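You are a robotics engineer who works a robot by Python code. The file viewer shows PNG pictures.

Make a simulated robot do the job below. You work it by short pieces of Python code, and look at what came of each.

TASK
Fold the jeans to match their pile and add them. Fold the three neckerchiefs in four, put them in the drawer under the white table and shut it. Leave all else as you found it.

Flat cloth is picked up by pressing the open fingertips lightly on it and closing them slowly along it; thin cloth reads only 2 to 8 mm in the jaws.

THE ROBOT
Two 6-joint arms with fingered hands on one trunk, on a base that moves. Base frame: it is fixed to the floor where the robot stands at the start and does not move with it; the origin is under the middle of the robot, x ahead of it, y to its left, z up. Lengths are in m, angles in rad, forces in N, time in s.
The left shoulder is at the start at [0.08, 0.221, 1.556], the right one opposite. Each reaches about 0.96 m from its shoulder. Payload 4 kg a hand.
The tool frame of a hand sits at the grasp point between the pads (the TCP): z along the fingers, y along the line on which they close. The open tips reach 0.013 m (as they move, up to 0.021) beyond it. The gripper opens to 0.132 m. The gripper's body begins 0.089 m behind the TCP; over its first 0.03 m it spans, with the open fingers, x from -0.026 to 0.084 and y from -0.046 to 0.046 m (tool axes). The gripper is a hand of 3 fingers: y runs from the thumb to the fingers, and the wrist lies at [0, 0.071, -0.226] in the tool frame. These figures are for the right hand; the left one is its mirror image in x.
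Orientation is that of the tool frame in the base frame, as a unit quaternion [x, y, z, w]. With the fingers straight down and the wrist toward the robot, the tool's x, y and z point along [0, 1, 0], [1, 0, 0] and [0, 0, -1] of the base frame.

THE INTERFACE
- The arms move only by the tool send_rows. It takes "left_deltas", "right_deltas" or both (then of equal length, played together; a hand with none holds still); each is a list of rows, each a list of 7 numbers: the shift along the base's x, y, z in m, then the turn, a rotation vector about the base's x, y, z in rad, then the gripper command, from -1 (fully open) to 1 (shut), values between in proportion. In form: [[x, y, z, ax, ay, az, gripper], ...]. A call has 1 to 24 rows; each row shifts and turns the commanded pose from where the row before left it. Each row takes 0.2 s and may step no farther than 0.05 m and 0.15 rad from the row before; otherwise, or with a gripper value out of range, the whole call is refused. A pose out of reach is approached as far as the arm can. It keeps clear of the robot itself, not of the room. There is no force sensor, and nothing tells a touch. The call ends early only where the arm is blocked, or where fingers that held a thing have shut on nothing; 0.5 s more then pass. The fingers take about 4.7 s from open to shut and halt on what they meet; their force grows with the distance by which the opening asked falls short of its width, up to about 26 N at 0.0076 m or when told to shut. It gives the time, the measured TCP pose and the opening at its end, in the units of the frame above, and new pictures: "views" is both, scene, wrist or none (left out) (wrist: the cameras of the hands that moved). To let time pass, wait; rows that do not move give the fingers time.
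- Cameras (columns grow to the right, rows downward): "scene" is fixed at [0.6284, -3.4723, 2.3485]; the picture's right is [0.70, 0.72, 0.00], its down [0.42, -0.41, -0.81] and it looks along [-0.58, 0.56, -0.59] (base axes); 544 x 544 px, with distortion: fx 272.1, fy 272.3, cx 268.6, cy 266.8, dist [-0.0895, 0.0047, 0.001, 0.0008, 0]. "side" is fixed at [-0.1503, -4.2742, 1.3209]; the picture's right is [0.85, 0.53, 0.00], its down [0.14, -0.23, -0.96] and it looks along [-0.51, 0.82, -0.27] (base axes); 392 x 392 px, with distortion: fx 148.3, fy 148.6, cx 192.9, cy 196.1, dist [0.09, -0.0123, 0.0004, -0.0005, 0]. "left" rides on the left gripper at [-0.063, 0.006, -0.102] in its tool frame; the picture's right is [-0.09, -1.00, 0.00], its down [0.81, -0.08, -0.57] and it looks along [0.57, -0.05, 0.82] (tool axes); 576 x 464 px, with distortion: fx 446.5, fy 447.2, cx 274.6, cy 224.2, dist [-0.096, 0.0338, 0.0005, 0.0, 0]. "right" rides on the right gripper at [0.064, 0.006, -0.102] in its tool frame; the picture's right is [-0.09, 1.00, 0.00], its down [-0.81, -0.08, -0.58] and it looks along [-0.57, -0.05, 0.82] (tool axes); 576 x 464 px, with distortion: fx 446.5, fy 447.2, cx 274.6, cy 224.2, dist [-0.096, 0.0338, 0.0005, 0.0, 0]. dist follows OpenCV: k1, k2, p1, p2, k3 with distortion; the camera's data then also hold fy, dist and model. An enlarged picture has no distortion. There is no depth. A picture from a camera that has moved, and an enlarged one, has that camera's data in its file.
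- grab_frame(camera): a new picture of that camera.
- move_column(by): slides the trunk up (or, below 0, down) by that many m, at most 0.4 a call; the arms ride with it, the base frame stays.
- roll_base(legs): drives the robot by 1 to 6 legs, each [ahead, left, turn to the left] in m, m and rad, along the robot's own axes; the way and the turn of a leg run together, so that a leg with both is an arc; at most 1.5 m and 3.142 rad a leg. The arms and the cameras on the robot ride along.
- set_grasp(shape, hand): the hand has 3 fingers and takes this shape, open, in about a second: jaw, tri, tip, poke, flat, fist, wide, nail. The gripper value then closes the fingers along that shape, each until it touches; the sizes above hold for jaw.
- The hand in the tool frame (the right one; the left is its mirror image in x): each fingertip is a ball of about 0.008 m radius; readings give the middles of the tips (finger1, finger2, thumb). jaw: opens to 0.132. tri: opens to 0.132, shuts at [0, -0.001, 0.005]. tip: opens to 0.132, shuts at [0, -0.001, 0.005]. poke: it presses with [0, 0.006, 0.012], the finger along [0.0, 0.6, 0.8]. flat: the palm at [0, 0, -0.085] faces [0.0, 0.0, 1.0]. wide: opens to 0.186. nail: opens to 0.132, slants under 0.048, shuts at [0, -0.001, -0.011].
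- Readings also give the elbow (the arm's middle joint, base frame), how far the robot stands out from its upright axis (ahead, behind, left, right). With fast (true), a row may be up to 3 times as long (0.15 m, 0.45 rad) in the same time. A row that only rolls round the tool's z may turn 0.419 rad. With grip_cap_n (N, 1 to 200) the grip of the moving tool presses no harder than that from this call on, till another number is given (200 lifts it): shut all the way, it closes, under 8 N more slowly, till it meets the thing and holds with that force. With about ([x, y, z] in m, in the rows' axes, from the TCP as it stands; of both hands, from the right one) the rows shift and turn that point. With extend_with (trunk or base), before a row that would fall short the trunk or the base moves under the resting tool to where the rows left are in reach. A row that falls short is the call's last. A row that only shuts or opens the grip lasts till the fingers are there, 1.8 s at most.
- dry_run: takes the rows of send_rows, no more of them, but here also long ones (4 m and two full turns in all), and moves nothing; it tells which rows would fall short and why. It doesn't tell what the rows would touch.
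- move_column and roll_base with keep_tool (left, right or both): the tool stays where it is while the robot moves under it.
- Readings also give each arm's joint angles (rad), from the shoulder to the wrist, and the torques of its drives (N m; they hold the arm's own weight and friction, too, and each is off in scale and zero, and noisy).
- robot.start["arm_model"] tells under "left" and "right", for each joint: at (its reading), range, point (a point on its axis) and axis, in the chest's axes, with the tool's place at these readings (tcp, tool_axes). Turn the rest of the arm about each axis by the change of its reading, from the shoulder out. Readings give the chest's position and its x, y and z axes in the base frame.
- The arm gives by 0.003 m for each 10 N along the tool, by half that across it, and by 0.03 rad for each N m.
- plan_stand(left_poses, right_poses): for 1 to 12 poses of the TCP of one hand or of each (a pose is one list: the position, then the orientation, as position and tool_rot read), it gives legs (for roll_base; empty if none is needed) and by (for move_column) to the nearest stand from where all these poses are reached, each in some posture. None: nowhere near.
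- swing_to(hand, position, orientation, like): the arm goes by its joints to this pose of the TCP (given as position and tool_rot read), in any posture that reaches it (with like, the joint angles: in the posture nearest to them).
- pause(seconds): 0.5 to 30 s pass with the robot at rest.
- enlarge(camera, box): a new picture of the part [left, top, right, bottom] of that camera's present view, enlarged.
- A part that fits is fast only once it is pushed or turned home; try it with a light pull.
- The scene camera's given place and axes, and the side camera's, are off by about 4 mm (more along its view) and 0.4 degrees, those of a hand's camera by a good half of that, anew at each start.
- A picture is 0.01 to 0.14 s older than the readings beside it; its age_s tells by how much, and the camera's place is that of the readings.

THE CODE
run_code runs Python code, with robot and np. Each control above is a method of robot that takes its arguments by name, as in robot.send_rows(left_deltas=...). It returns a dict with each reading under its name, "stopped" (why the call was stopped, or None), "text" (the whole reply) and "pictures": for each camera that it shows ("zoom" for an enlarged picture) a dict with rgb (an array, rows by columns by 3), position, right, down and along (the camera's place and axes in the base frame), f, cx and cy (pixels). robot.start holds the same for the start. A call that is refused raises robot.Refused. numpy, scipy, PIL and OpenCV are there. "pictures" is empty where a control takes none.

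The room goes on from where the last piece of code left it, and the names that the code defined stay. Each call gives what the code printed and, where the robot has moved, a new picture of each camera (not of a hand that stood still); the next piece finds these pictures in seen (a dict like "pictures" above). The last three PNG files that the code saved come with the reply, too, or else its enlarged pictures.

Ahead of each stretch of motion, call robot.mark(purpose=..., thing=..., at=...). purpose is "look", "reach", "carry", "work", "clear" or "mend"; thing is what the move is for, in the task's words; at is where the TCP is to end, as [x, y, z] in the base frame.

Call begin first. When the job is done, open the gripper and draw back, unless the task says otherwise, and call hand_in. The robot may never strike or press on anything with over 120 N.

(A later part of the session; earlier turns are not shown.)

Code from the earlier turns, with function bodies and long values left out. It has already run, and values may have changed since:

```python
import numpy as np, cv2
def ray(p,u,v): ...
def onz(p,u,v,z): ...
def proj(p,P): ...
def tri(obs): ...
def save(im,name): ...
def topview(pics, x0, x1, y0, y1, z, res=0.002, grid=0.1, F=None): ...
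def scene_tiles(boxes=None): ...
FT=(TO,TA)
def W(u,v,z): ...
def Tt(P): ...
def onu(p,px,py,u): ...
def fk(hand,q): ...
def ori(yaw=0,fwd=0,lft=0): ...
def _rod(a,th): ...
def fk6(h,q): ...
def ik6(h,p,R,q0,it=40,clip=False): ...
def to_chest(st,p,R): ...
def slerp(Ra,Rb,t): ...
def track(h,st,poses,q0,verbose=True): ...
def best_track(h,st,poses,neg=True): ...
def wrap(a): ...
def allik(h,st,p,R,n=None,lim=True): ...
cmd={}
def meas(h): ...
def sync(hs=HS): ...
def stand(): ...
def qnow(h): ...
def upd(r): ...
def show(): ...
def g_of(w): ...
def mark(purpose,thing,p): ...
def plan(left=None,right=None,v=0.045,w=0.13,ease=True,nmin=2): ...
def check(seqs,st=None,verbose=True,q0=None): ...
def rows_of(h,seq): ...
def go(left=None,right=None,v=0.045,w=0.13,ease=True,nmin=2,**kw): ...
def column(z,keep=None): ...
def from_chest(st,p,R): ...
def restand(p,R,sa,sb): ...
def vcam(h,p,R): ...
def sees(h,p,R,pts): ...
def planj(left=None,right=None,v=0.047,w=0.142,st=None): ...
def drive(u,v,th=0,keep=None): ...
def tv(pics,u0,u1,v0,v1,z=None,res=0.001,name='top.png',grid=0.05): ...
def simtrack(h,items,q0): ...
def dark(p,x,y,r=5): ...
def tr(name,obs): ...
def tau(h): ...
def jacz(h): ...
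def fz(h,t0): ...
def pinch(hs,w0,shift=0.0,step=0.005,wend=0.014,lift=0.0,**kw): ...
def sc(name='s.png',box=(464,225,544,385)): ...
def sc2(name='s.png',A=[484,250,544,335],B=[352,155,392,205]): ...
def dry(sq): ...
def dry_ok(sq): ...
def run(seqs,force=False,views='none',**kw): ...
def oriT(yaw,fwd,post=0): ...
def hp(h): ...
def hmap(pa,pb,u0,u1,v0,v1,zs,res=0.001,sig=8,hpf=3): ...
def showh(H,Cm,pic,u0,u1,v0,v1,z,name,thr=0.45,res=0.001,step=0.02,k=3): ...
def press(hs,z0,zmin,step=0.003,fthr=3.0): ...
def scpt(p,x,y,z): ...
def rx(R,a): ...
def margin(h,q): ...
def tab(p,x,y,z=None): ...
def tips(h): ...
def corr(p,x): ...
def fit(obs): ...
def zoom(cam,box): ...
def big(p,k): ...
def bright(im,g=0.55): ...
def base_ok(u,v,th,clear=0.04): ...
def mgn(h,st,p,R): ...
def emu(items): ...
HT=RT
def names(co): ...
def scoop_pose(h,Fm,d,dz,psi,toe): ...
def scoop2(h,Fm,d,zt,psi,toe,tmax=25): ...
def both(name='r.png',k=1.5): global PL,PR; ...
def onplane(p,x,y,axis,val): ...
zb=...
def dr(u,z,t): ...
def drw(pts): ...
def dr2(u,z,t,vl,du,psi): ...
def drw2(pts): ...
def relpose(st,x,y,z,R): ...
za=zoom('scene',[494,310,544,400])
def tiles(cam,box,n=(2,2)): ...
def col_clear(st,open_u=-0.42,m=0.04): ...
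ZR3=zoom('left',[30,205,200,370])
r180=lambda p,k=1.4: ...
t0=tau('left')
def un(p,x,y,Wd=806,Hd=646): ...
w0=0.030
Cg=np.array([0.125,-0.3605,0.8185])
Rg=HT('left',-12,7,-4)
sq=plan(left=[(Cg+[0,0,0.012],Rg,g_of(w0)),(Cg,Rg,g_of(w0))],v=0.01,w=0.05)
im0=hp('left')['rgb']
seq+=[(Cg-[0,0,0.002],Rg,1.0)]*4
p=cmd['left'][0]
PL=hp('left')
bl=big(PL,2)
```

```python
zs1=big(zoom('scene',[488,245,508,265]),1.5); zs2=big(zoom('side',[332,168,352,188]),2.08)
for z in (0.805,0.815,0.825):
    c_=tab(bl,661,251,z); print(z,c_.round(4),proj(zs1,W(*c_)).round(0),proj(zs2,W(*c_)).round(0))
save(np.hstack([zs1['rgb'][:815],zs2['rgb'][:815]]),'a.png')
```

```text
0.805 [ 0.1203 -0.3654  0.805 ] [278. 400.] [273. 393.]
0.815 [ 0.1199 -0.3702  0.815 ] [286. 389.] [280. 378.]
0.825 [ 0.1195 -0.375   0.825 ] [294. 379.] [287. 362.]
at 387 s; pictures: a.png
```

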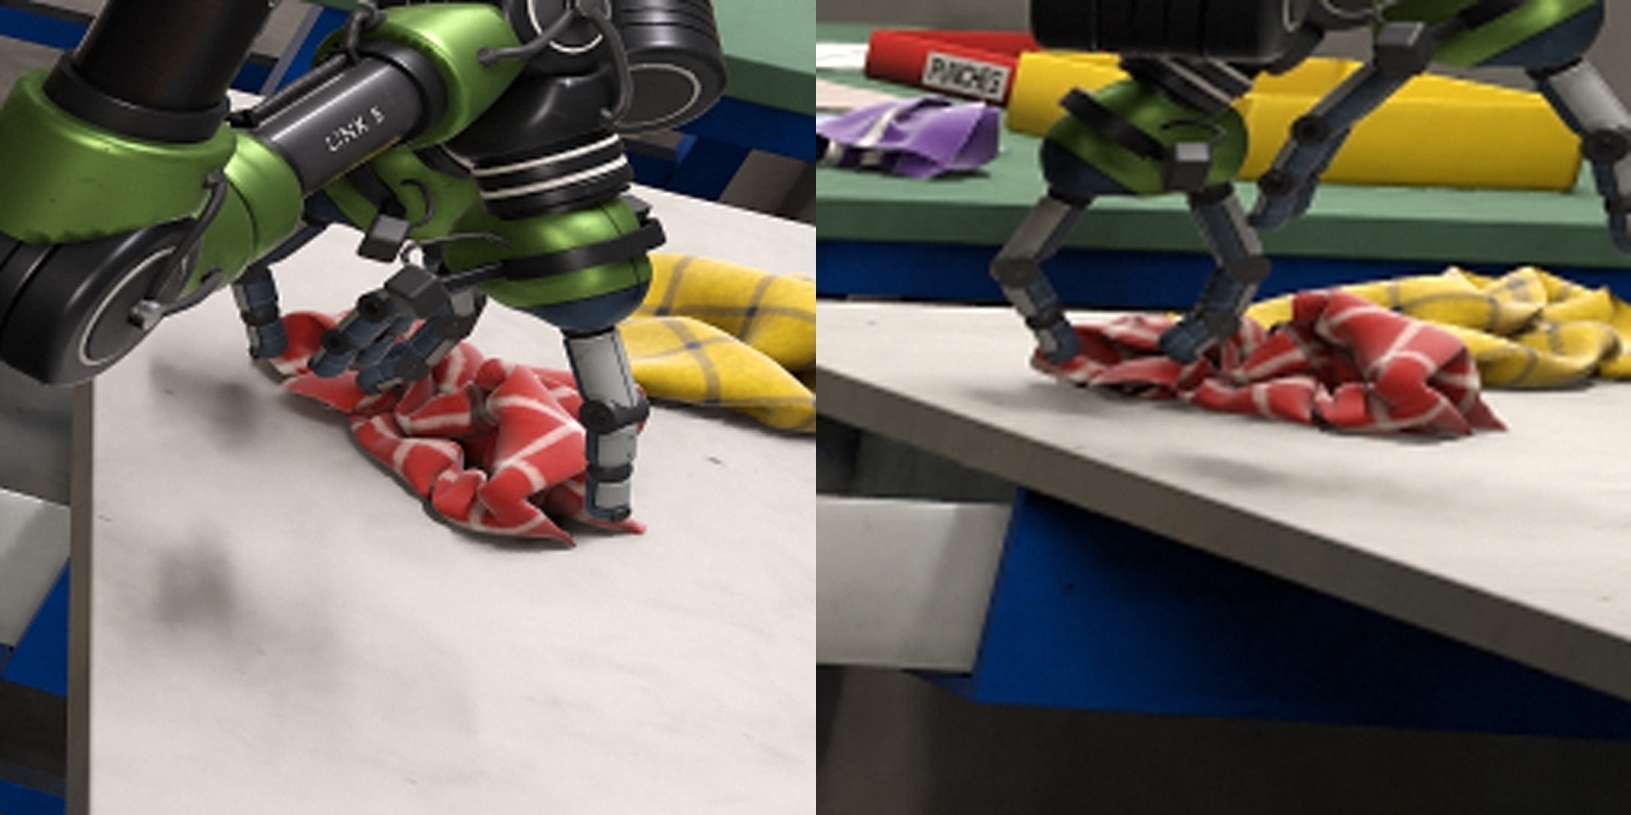

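```python
Rg=HT('left',-3,8,-2); w0=0.029
th=np.array([0.1265,-0.367,0.8095]); Cg=th-Rg@np.array([0,-(w0/2+0.0085),0.005]); print(Cg,mgn('left',stand(),Cg,Rg)[0])
sq=plan(left=[(Cg+[0,0,0.012],Rg,g_of(w0)),(Cg,Rg,g_of(w0))],v=0.008,w=0.06); check(sq); t0=tau('left'); run(sq); show(); print([t.round(4) for t in tips('left')], fz('left',t0))
im0=hp('left')['rgb']; save(cv2.resize(im0,None,fx=2,fy=2),'r.png')
```

```text
[ 0.14854133 -0.36832987  0.81764931] -0.0472713502275427
check left rows 6 margin -0.04 at row 5 joint 2 wrist 1.62 elbow z 1.19 dq 0.09 q_end [-0.35  0.79  0.31 -0.21 -1.62 -0.3 ]
check left rows 6 margin -0.04 at row 5 joint 2 wrist 1.62 elbow z 1.19 dq 0.09 q_end [-0.35  0.79  0.31 -0.21 -1.62 -0.3 ]
Traceback (most recent call last):
  File "code153", line 3, in <module>
    sq=plan(left=[(Cg+[0,0,0.012],Rg,g_of(w0)),(Cg,Rg,g_of(w0))],v=0.008,w=0.06); check(sq); t0=tau('left'); run(sq); show(); print([t.round(4) for t in tips('left')], fz('left',t0))
                                                                                                             ~~~^^^^
  File "code30", line 10, in run
    check(seqs); raise RuntimeError('path outside limits')
                 ^^^^^^^^^^^^^^^^^^^^^^^^^^^^^^^^^^^^^^^^^
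RuntimeError: path outside limits
at 387 s; pictures: none, as the robot has not moved
```

```python
Rg=HT('left',-11,9,-2); w0=0.029
th=np.array([0.1265,-0.3655,0.8092]); Cg=th-Rg@np.array([0,-(w0/2+0.0085),0.005]); print(Cg,mgn('left',stand(),Cg,Rg)[0])
sq=plan(left=[(Cg+[0,0,0.012],Rg,g_of(w0)),(Cg,Rg,g_of(w0))],v=0.008,w=0.06); check(sq); t0=tau('left'); run(sq); show(); print([t.round(4) for t in tips('left')], fz('left',t0))
im0=hp('left')['rgb']; save(cv2.resize(im0,None,fx=2,fy=2),'r.png')
```

```text
[ 0.14799883 -0.36985671  0.81773343] 0.14840848249304062
check left rows 5 margin 0.15 at row 4 joint 2 wrist 1.67 elbow z 1.19 dq 0.06 q_end [-0.36  0.7   0.5  -0.27 -1.67 -0.44]
t 388.8 stand [-0.298 -0.777  0.654  1.475]
  left p [ 0.1481 -0.3695  0.8186] z [ 0.16  0.01 -0.99] y [ 0.97 -0.19  0.16] w 0.0256 dcmd [0.1 0.4 0.9] q [-0.36  0.7   0.51 -0.27 -1.68 -0.43]
  right p [ 0.1471 -0.6434  0.9446] z [ 0.16  0.18 -0.97] y [-0.74  0.68  0.  ] w 0.1304 dcmd [ 1.  -0.6  0.6] q [-0.37 -0.18  2.05 -0.74 -1.74 -1.46]
[array([ 0.1666, -0.3851,  0.817 ]), array([ 0.17  , -0.3614,  0.8188]), array([ 0.1297, -0.3649,  0.8112])] 0.8567460272882401
at 389 s; pictures: scene, left, side, r.png
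```

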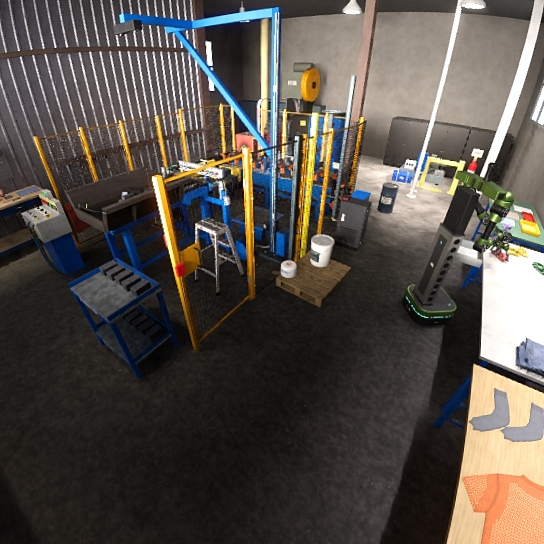

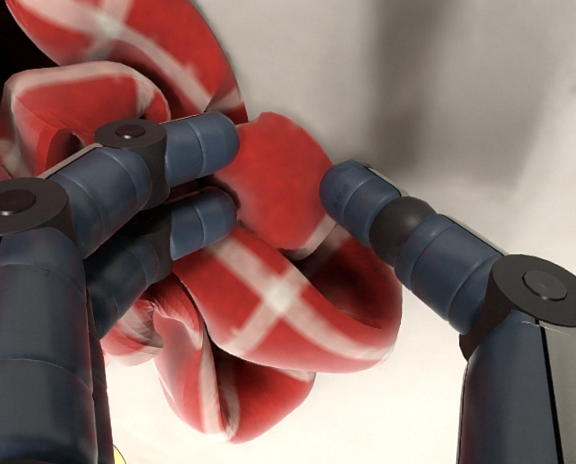

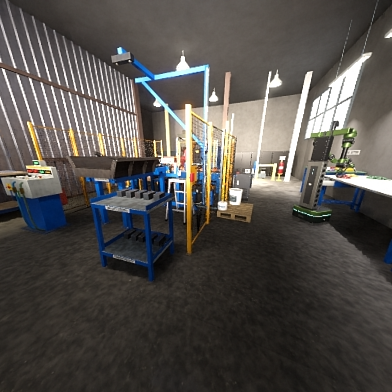

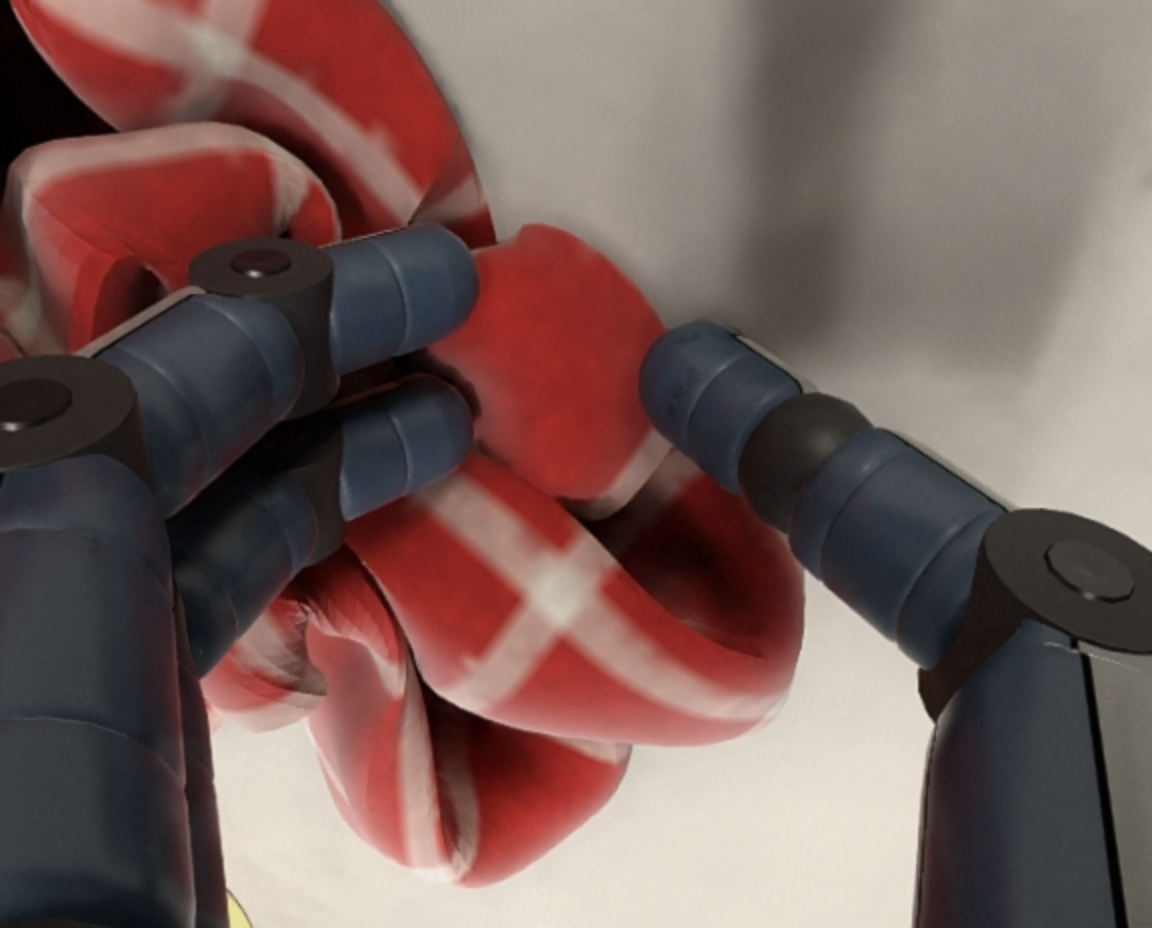

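```python
y=Rg[:,1].copy(); y[2]=0; y/=np.linalg.norm(y)
seq=[(Cg-[0,0,0.002],Rg,g_of(0.026))]
for k,w in enumerate([0.022,0.018,0.014]): seq.append((Cg+y*0.5*(0.026-w)/2-[0,0,0.002+0.0003*(k+1)],Rg,g_of(w)))
pe=Cg+y*0.005-[0,0,0.003]
seq+=[(pe,Rg,1.0)]*4
print(check({'left':seq}))
run({'left':seq},grip_cap_n=12); show(); print([t.round(4) for t in tips('left')], fz('left',t0))
PL=hp('left'); save(big(PL,2)['rgb'],'r.png')
```

```text
check left rows 8 margin 0.02 at row 4 joint 2 wrist 1.60 elbow z 1.21 dq 0.05 q_end [-0.36  0.76  0.37 -0.27 -1.6  -0.41]
{'left': (np.float64(0.015193972482108964), array([-0.35972233,  0.75937322,  0.36519397, -0.26688915, -1.60231229,
       -0.41465914]))}
check left rows 8 margin 0.02 at row 4 joint 2 wrist 1.60 elbow z 1.21 dq 0.05 q_end [-0.36  0.76  0.37 -0.27 -1.6  -0.41]
Traceback (most recent call last):
  File "code155", line 7, in <module>
    run({'left':seq},grip_cap_n=12); show(); print([t.round(4) for t in tips('left')], fz('left',t0))
    ~~~^^^^^^^^^^^^^^^^^^^^^^^^^^^^
  File "code30", line 10, in run
    check(seqs); raise RuntimeError('path outside limits')
                 ^^^^^^^^^^^^^^^^^^^^^^^^^^^^^^^^^^^^^^^^^
RuntimeError: path outside limits
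at 389 s; pictures: none, as the robot has not moved
```

```python
seq=[(Cg-[0,0,0.002],Rg,g_of(0.026))]
for k,w in enumerate([0.022,0.018,0.014]): seq.append((Cg+y*0.25*(0.026-w)/2-[0,0,0.002+0.0003*(k+1)],Rg,g_of(w)))
pe=Cg+y*0.0025-[0,0,0.003]
seq+=[(pe,Rg,1.0)]*4
run({'left':seq},grip_cap_n=12); show(); print([t.round(4) for t in tips('left')], fz('left',t0))
PL=hp('left'); save(big(PL,2)['rgb'],'r.png')
```

```text
t 390.9 stand [-0.298 -0.777  0.654  1.475]
  left p [ 0.1507 -0.3697  0.8155] z [ 0.16  0.01 -0.99] y [ 0.97 -0.19  0.16] w 0.0094 dcmd [0.3 0.6 0.8] q [-0.36  0.73  0.43 -0.27 -1.63 -0.42]
  right p [ 0.1471 -0.6434  0.9446] z [ 0.16  0.18 -0.97] y [-0.74  0.68  0.  ] w 0.1304 dcmd [ 1.  -0.6  0.6] q [-0.37 -0.18  2.05 -0.74 -1.74 -1.46]
[array([ 0.1588, -0.3834,  0.8139]), array([ 0.1628, -0.3601,  0.813 ]), array([ 0.1448, -0.3688,  0.8129])] 0.37594592791191633
at 391 s; pictures: scene, left, side, r.png
```

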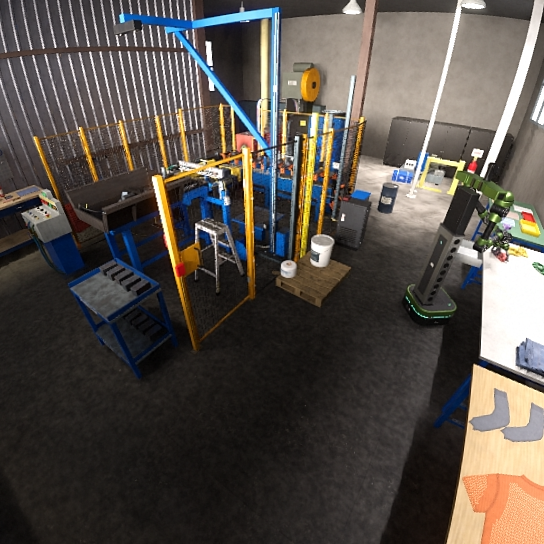

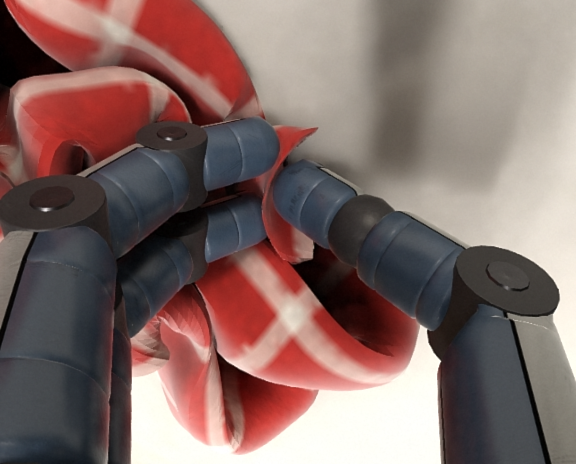

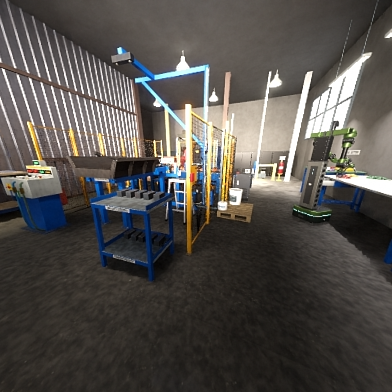

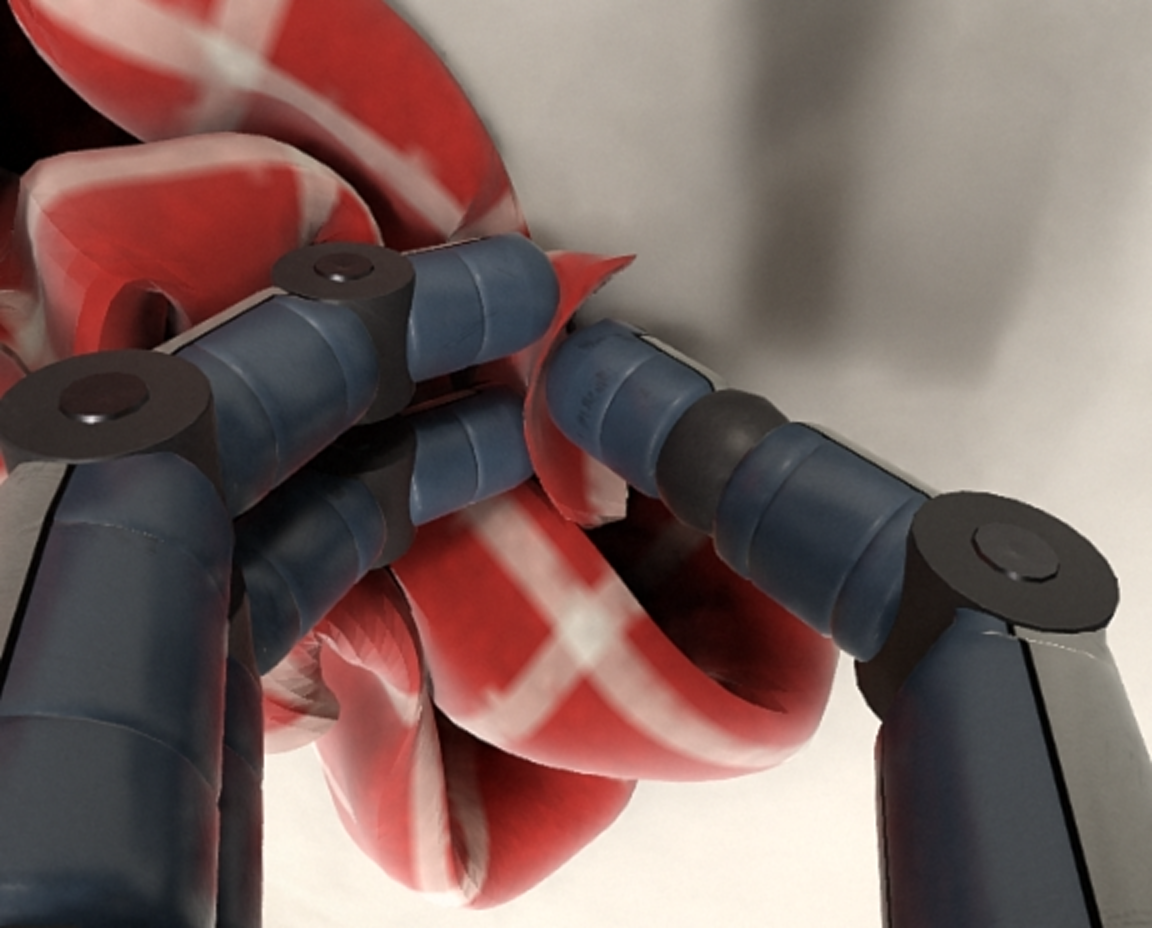

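```python
mark('work','red neckerchief',(0.16,-0.42,1.38))
st=stand(); p0=cmd['left'][0]
wps=[(p0+[0,0,0.05],HT('left',-11,20,0),1.0),(p0+[0.02,-0.01,0.2],HT('left',-5,45,0),1.0),(p0+[0.03,-0.03,0.4],HT('left',3,68,0),1.0),(p0+[0.03,-0.04,0.56],HT('left',10,82,0),1.0)]
sq=plan(left=wps,v=0.035,w=0.1); check(sq); run(sq); show()
both(); za=zoom('scene',[464,180,544,280]); zb=zoom('side',[312,115,392,195]); save(np.hstack([cv2.resize(i['rgb'],(800,800),interpolation=cv2.INTER_CUBIC) for i in (za,zb)]),'a.png')
```

```text
check left rows 18 margin -0.09 at row 17 joint 4 wrist 1.72 elbow z 1.12 dq 0.28 q_end [-0.35  0.49  2.33  0.1  -2.09 -0.05]
check left rows 18 margin -0.09 at row 17 joint 4 wrist 1.72 elbow z 1.12 dq 0.28 q_end [-0.35  0.49  2.33  0.1  -2.09 -0.05]
Traceback (most recent call last):
  File "code157", line 4, in <module>
    sq=plan(left=wps,v=0.035,w=0.1); check(sq); run(sq); show()
                                                ~~~^^^^
  File "code30", line 10, in run
    check(seqs); raise RuntimeError('path outside limits')
                 ^^^^^^^^^^^^^^^^^^^^^^^^^^^^^^^^^^^^^^^^^
RuntimeError: path outside limits
at 391 s; pictures: none, as the robot has not moved
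```

```python
s0=(0,0,0,1.58)
for y in (0.1,0.22):
  print('y',y)
  for z in (1.2,1.3,1.4,1.5):
    for x in (0.45,0.55,0.65,0.75):
        print(z,x,[float(np.round(mgn('left',s0,np.array([x,y,z]),HT('left',-20,t,0))[0],2)) for t in (45,60,75,90,105)])
```

```text
y 0.1
1.2 0.45 [-0.23, 0.09, 0.01, -0.1, -0.13]
1.2 0.55 [-0.19, 0.16, 0.3, 0.19, 0.15]
1.2 0.65 [-0.09, 0.21, 0.56, 0.46, 0.41]
1.2 0.75 [0.08, 0.33, 0.65, 0.72, 0.68]
1.3 0.45 [-0.61, -0.23, -0.1, -0.04, -0.12]
1.3 0.55 [-0.49, -0.17, 0.14, 0.17, 0.18]
1.3 0.65 [-0.34, -0.06, 0.28, 0.44, 0.46]
1.3 0.75 [-0.14, 0.09, 0.4, 0.76, 0.71]
1.4 0.45 [-0.97, -0.69, -0.25, -0.24, -0.15]
1.4 0.55 [-0.76, -0.5, -0.14, 0.01, 0.08]
1.4 0.65 [-0.56, -0.32, -0.01, 0.31, 0.35]
1.4 0.75 [-0.33, -0.12, 0.16, 0.5, 0.67]
1.5 0.45 [-1.02, -1.06, -0.77, -0.34, -0.33]
1.5 0.55 [-0.98, -0.77, -0.49, -0.09, -0.05]
1.5 0.65 [-0.73, -0.53, -0.26, 0.09, 0.24]
1.5 0.75 [-0.46, -0.29, -0.05, 0.27, 0.57]
y 0.22
1.2 0.45 [-0.24, 0.08, 0.03, -0.07, -0.08]
1.2 0.55 [-0.2, 0.12, 0.31, 0.21, 0.17]
1.2 0.65 [-0.1, 0.18, 0.52, 0.47, 0.43]
1.2 0.75 [0.06, 0.3, 0.61, 0.73, 0.69]
1.3 0.45 [-0.62, -0.27, -0.09, -0.02, -0.07]
1.3 0.55 [-0.51, -0.21, 0.15, 0.19, 0.21]
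1.3 0.65 [-0.35, -0.09, 0.24, 0.46, 0.47]
1.3 0.75 [-0.16, 0.06, 0.36, 0.7, 0.72]
1.4 0.45 [-1.0, -0.7, -0.29, -0.21, -0.12]
1.4 0.55 [-0.78, -0.53, -0.18, 0.04, 0.1]
1.4 0.65 [-0.57, -0.34, -0.04, 0.32, 0.37]
1.4 0.75 [-0.34, -0.14, 0.13, 0.46, 0.69]
1.5 0.45 [-0.97, -0.94, -0.68, -0.3, -0.29]
1.5 0.55 [-1.0, -0.78, -0.49, -0.1, -0.03]
1.5 0.65 [-0.75, -0.55, -0.28, 0.06, 0.27]
1.5 0.75 [-0.48, -0.31, -0.07, 0.24, 0.59]
at 391 s; pictures: none, as the robot has not moved
```

```python
pe,Re=relpose(st,0.70,0.02,1.315,HT('left',-20,92,0))
wps=[(p0+[0,0,0.05],HT('left',-11,20,0),1.0),(p0+[0.04,0.0,0.2],HT('left',-3,50,0),1.0),(np.array([0.225,-0.35,1.17]),HT('left',7,73,0),1.0),(pe,Re,1.0)]
sq=plan(left=wps,v=0.035,w=0.1); check(sq); run(sq); column(1.58); show()
both(); za=zoom('scene',[464,180,544,280]); zb=zoom('side',[312,115,392,195]); save(np.hstack([cv2.resize(i['rgb'],(800,800),interpolation=cv2.INTER_CUBIC) for i in (za,zb)]),'a.png')
```

```text
check left rows 18 margin 0.16 at row 3 joint 4 wrist 1.53 elbow z 1.12 dq 0.27 q_end [-0.29  0.38  2.06  0.04 -1.53 -0.03]
t 397.5 stand [-0.298 -0.777  0.654  1.58 ]
  left p [ 0.2459 -0.3348  1.4198] z [0.95 0.3  0.03] y [-0.03 -0.01  1.  ] w 0.0074 dcmd [0. 0. 0.] q [-0.3   0.39  2.06  0.04 -1.54 -0.03]
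  right p [ 0.1474 -0.6431  1.049 ] z [ 0.16  0.18 -0.97] y [-0.74  0.68  0.  ] w 0.1304 dcmd [0. 0. 0.] q [-0.37 -0.18  2.05 -0.74 -1.74 -1.46]
at 398 s; pictures: scene, right, left, side, r.png, a.png
```

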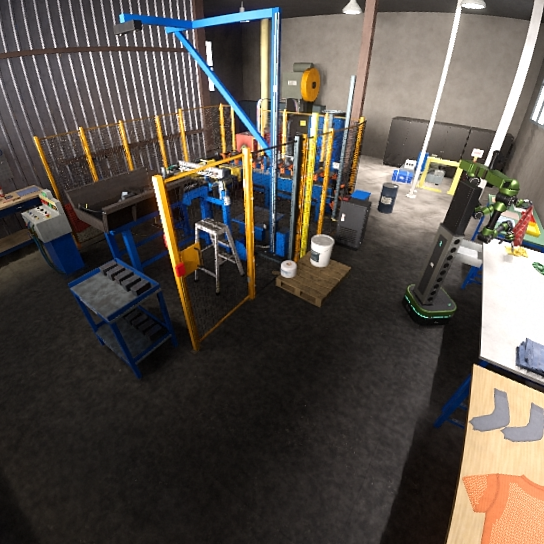

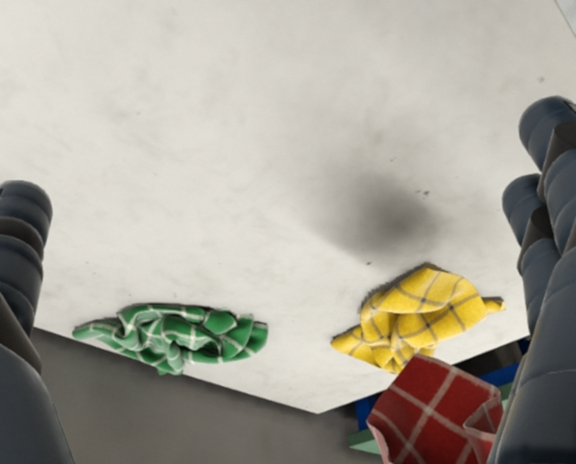

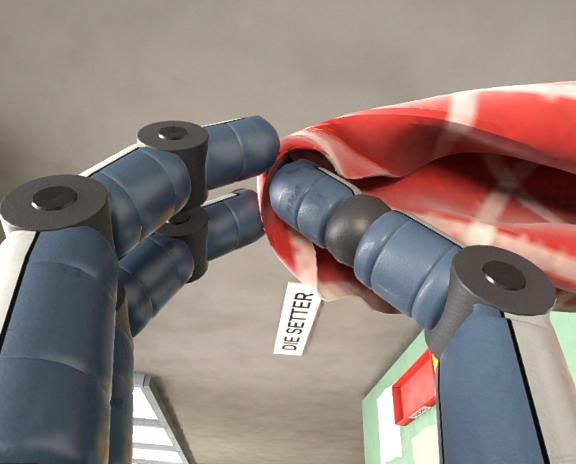

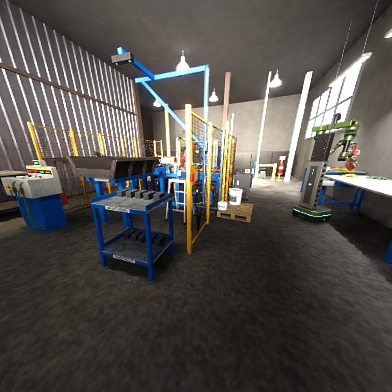

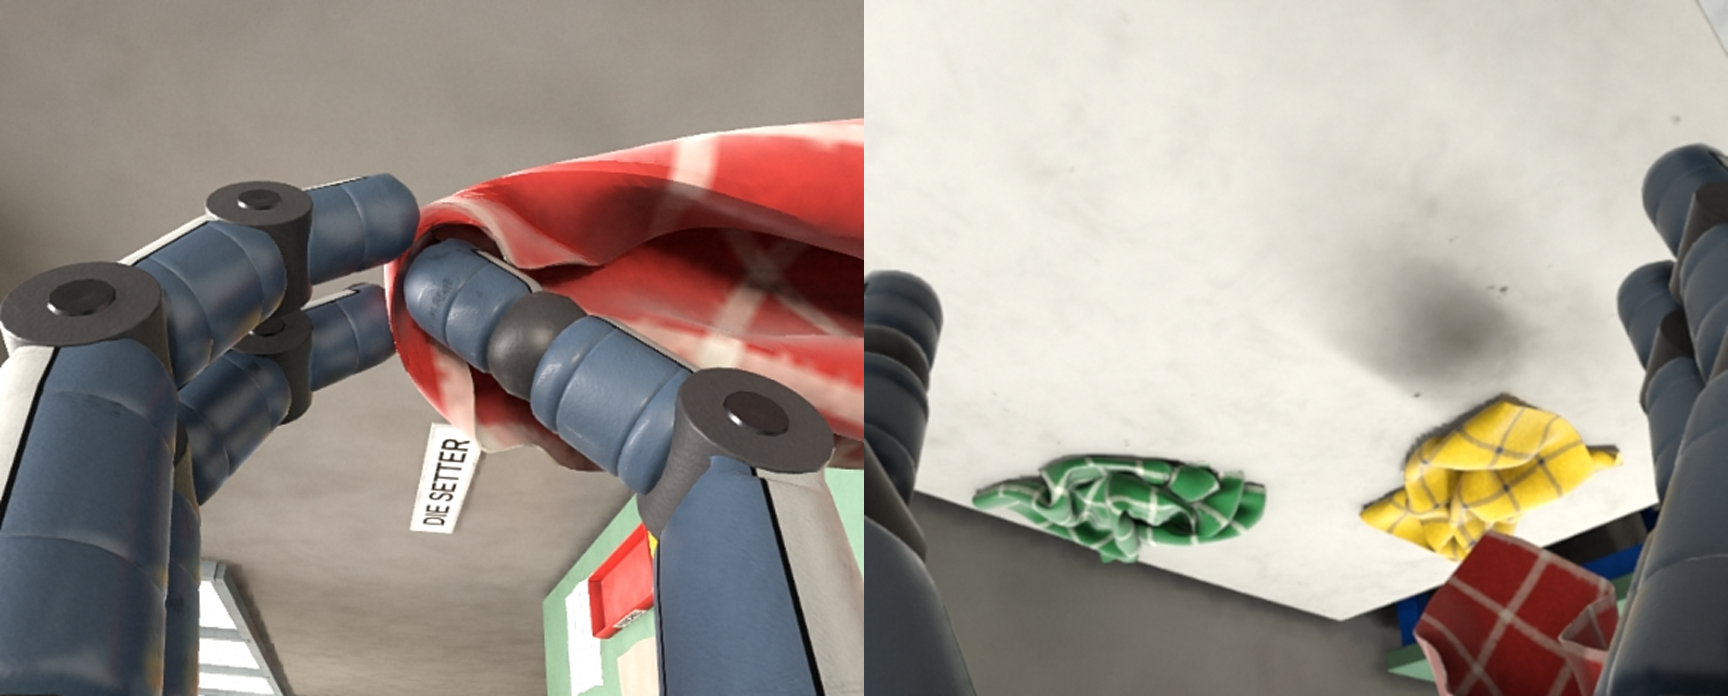

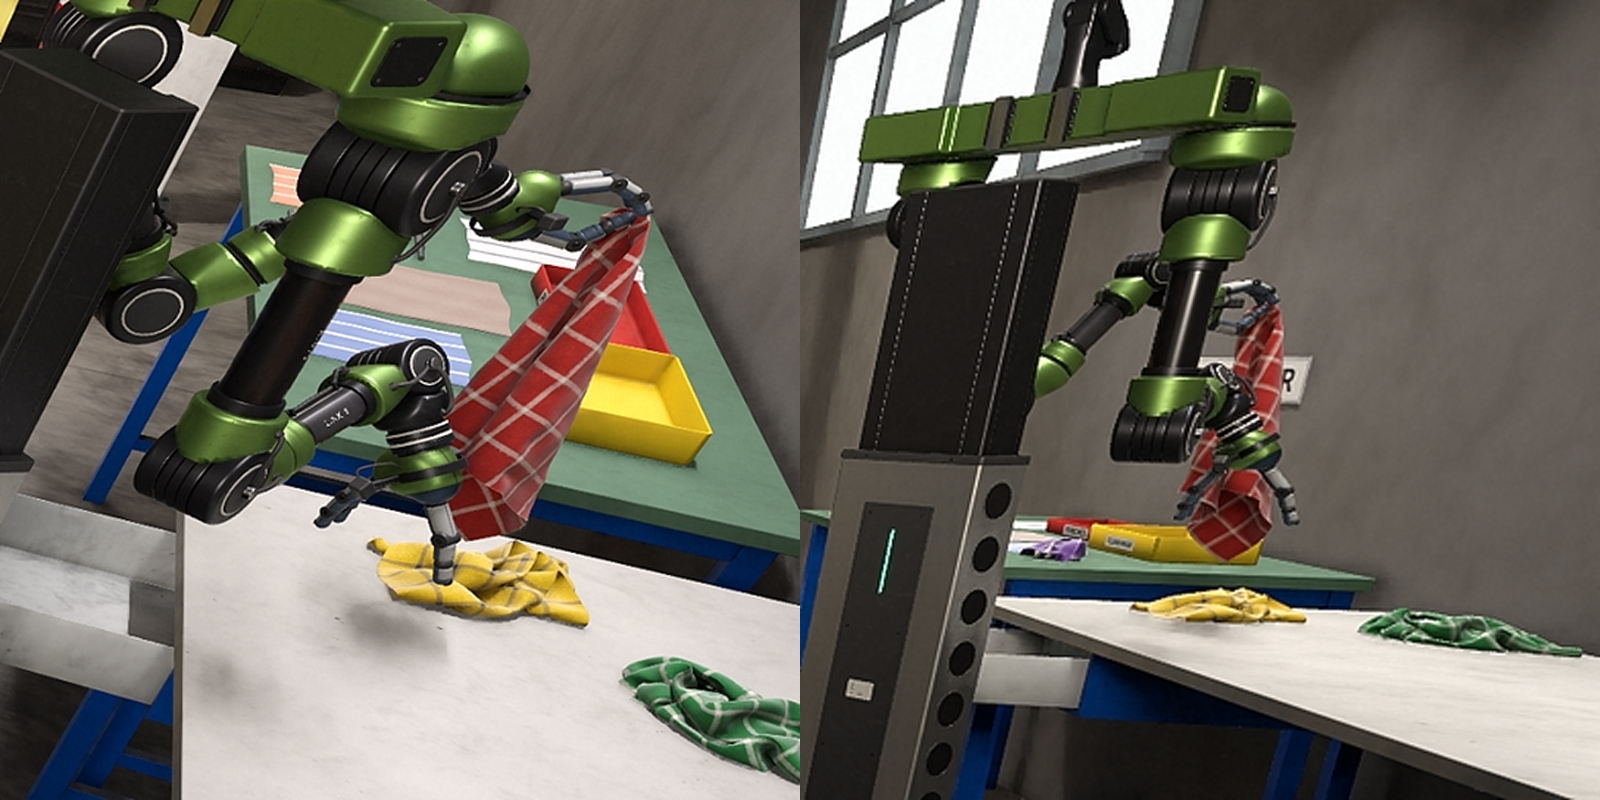

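```python
mark('carry','red neckerchief',(0.37,-0.93,1.42))
drive(-0.33,-0.95,0); show()
both(); 
def fix2(A,B,name='a.png',sz=800):
    global za,zb
    za=zoom('scene',A); zb=zoom('side',B); za=big(za,sz/za['rgb'].shape[0]); zb=big(zb,sz/zb['rgb'].shape[0]); save(np.hstack([za['rgb'][:sz],zb['rgb'][:sz]]),name)
for z in (1.42,0.92): print(proj(seen['scene'],W(0.37,-0.93,z)).round(0),proj(seen['side'],W(0.37,-0.93,z)).round(0))
fix2([484,225,544,295],[342,135,392,190])
```

```text
t 401.2 stand [-0.33  -0.95   0.021  1.58 ]
  left p [ 0.3687 -0.9191  1.4204] z [ 0.95 -0.32  0.03] y [-0.03  0.01  1.  ] w 0.0074 dcmd [0. 0. 0.] q [-0.3   0.39  2.06  0.04 -1.54 -0.03]
  right p [ 0.107  -1.1089  1.0495] z [ 0.24  0.05 -0.97] y [-0.19  0.98  0.  ] w 0.1304 dcmd [0. 0. 0.] q [-0.37 -0.17  2.05 -0.74 -1.74 -1.46]
[560. 232.] [394. 143.]
[530. 280.] [381. 176.]
at 404 s; pictures: scene, right, left, side, r.png, a.png
```

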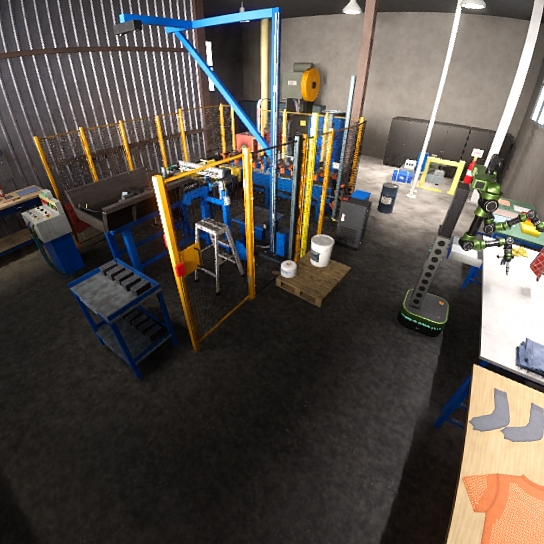

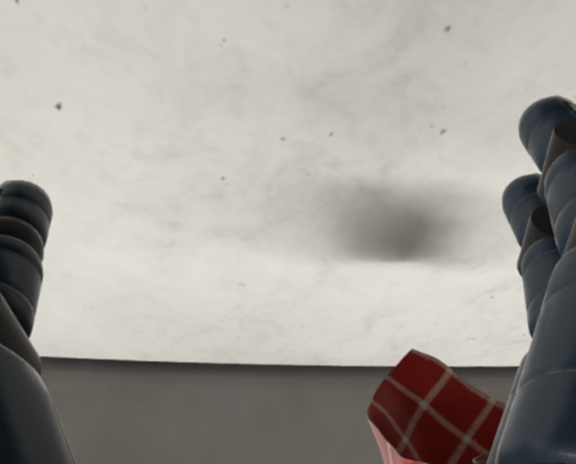

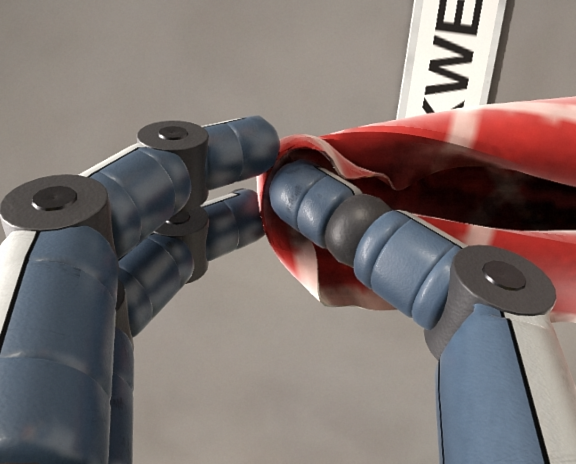

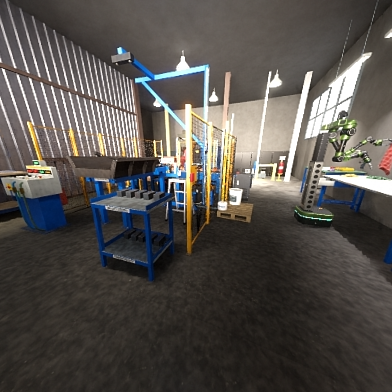

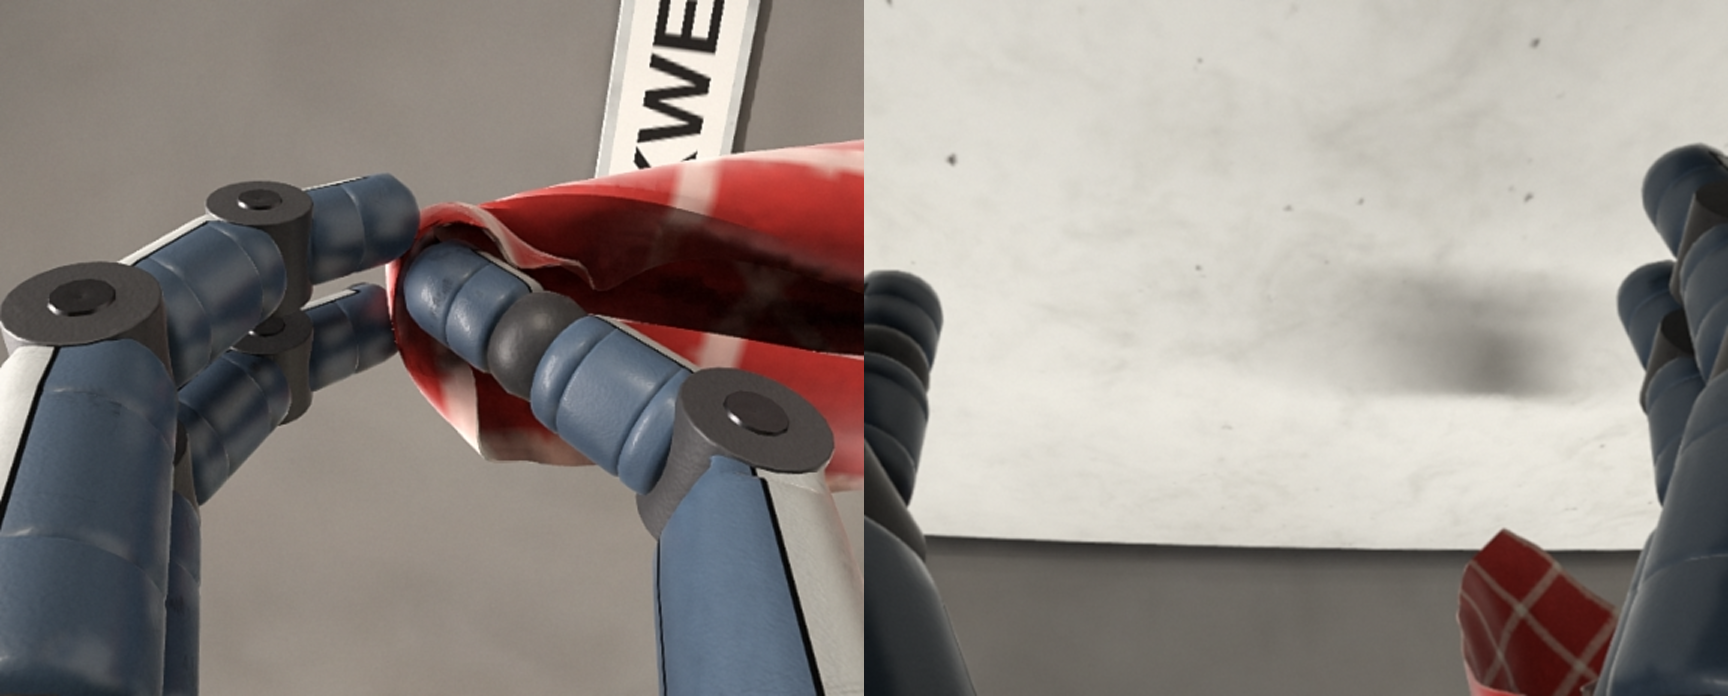

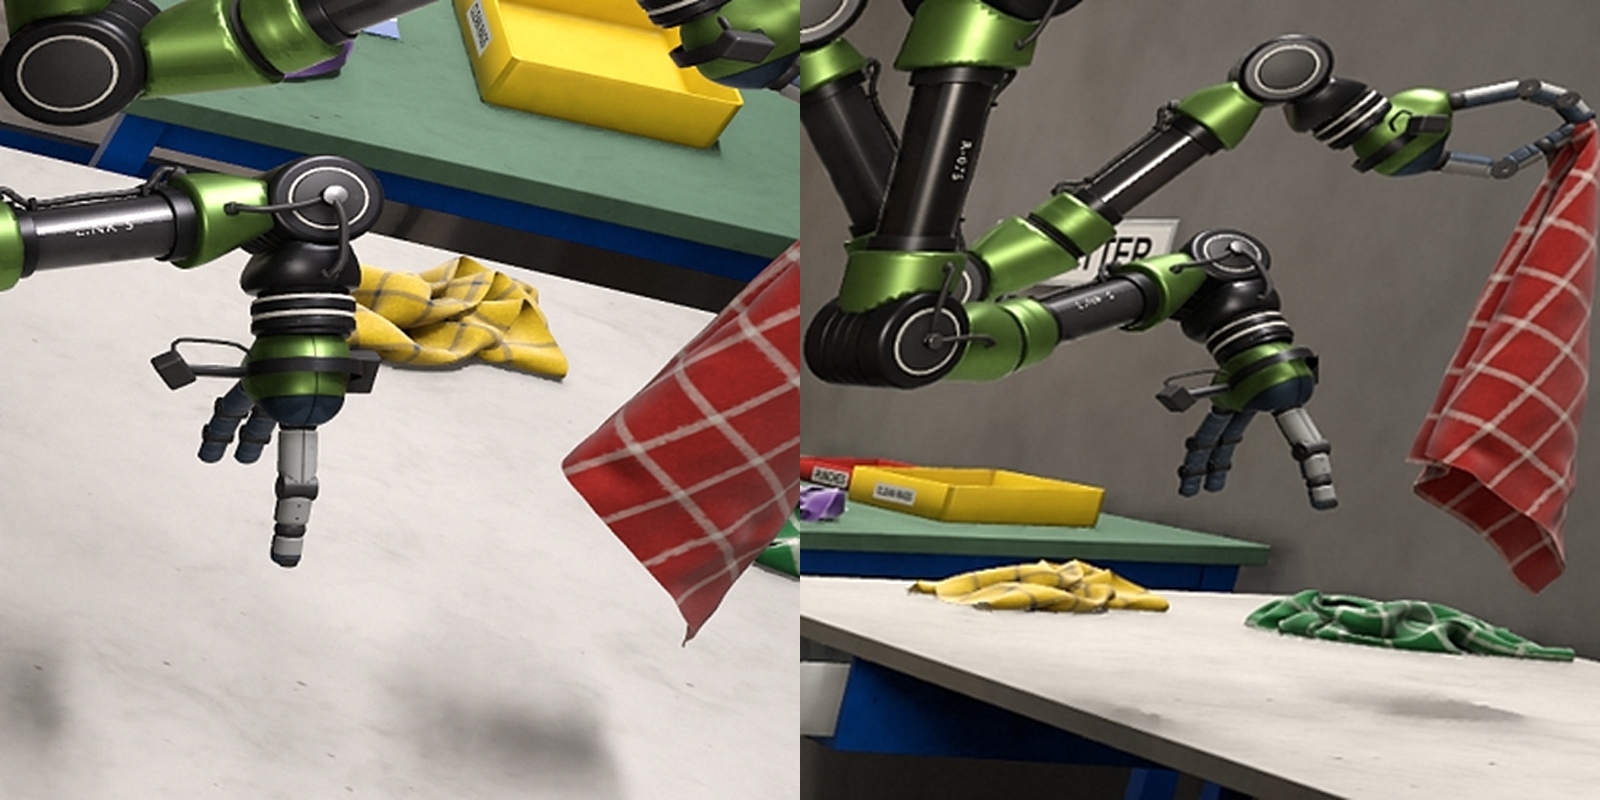

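```python
st=stand()
for x in (0.14,0.17,0.2):
    print(x,[float(np.round(mgn('right',st,np.array([x,-1.02,1.07]),oriT(90,f,20))[0],2)) for f in (45,55,65)])
mark('reach','red neckerchief second corner',(0.3,-0.94,1.06))
sq=planj(right=[(np.array([0.165,-1.01,1.07]),oriT(90,55,20),g_of(0.1))]); check(sq); run(sq); show()
PR=hp('right'); PC1=PR; br=big(PR,2); save(br['rgb'][::-1,::-1],'r.png')
fix2([504,235,544,285],[362,150,392,185])
```

```text
0.14 [0.19, 0.12, 0.08]
0.17 [0.25, 0.19, 0.14]
0.2 [0.32, 0.25, 0.21]
check right rows 7 margin 0.19 at row 6 joint 1 wrist 1.19 elbow z 1.20 dq 0.12 q_end [-0.64 -0.31  1.95 -1.04 -1.19 -0.71]
t 407.5 stand [-0.33  -0.95   0.021  1.58 ]
  left p [ 0.3682 -0.9197  1.4207] z [ 0.95 -0.33  0.03] y [-0.03  0.01  1.  ] w 0.0074 dcmd [-0.5 -0.6  0.3] q [-0.3   0.39  2.06  0.04 -1.54 -0.03]
  right p [ 0.1645 -1.0102  1.0701] z [ 0.77  0.28 -0.57] y [-0.34  0.94 -0.  ] w 0.1002 dcmd [-0.4 -0.1  0.1] q [-0.63 -0.3   1.95 -1.04 -1.19 -0.72]
at 407 s; pictures: scene, right, side, r.png, a.png
```

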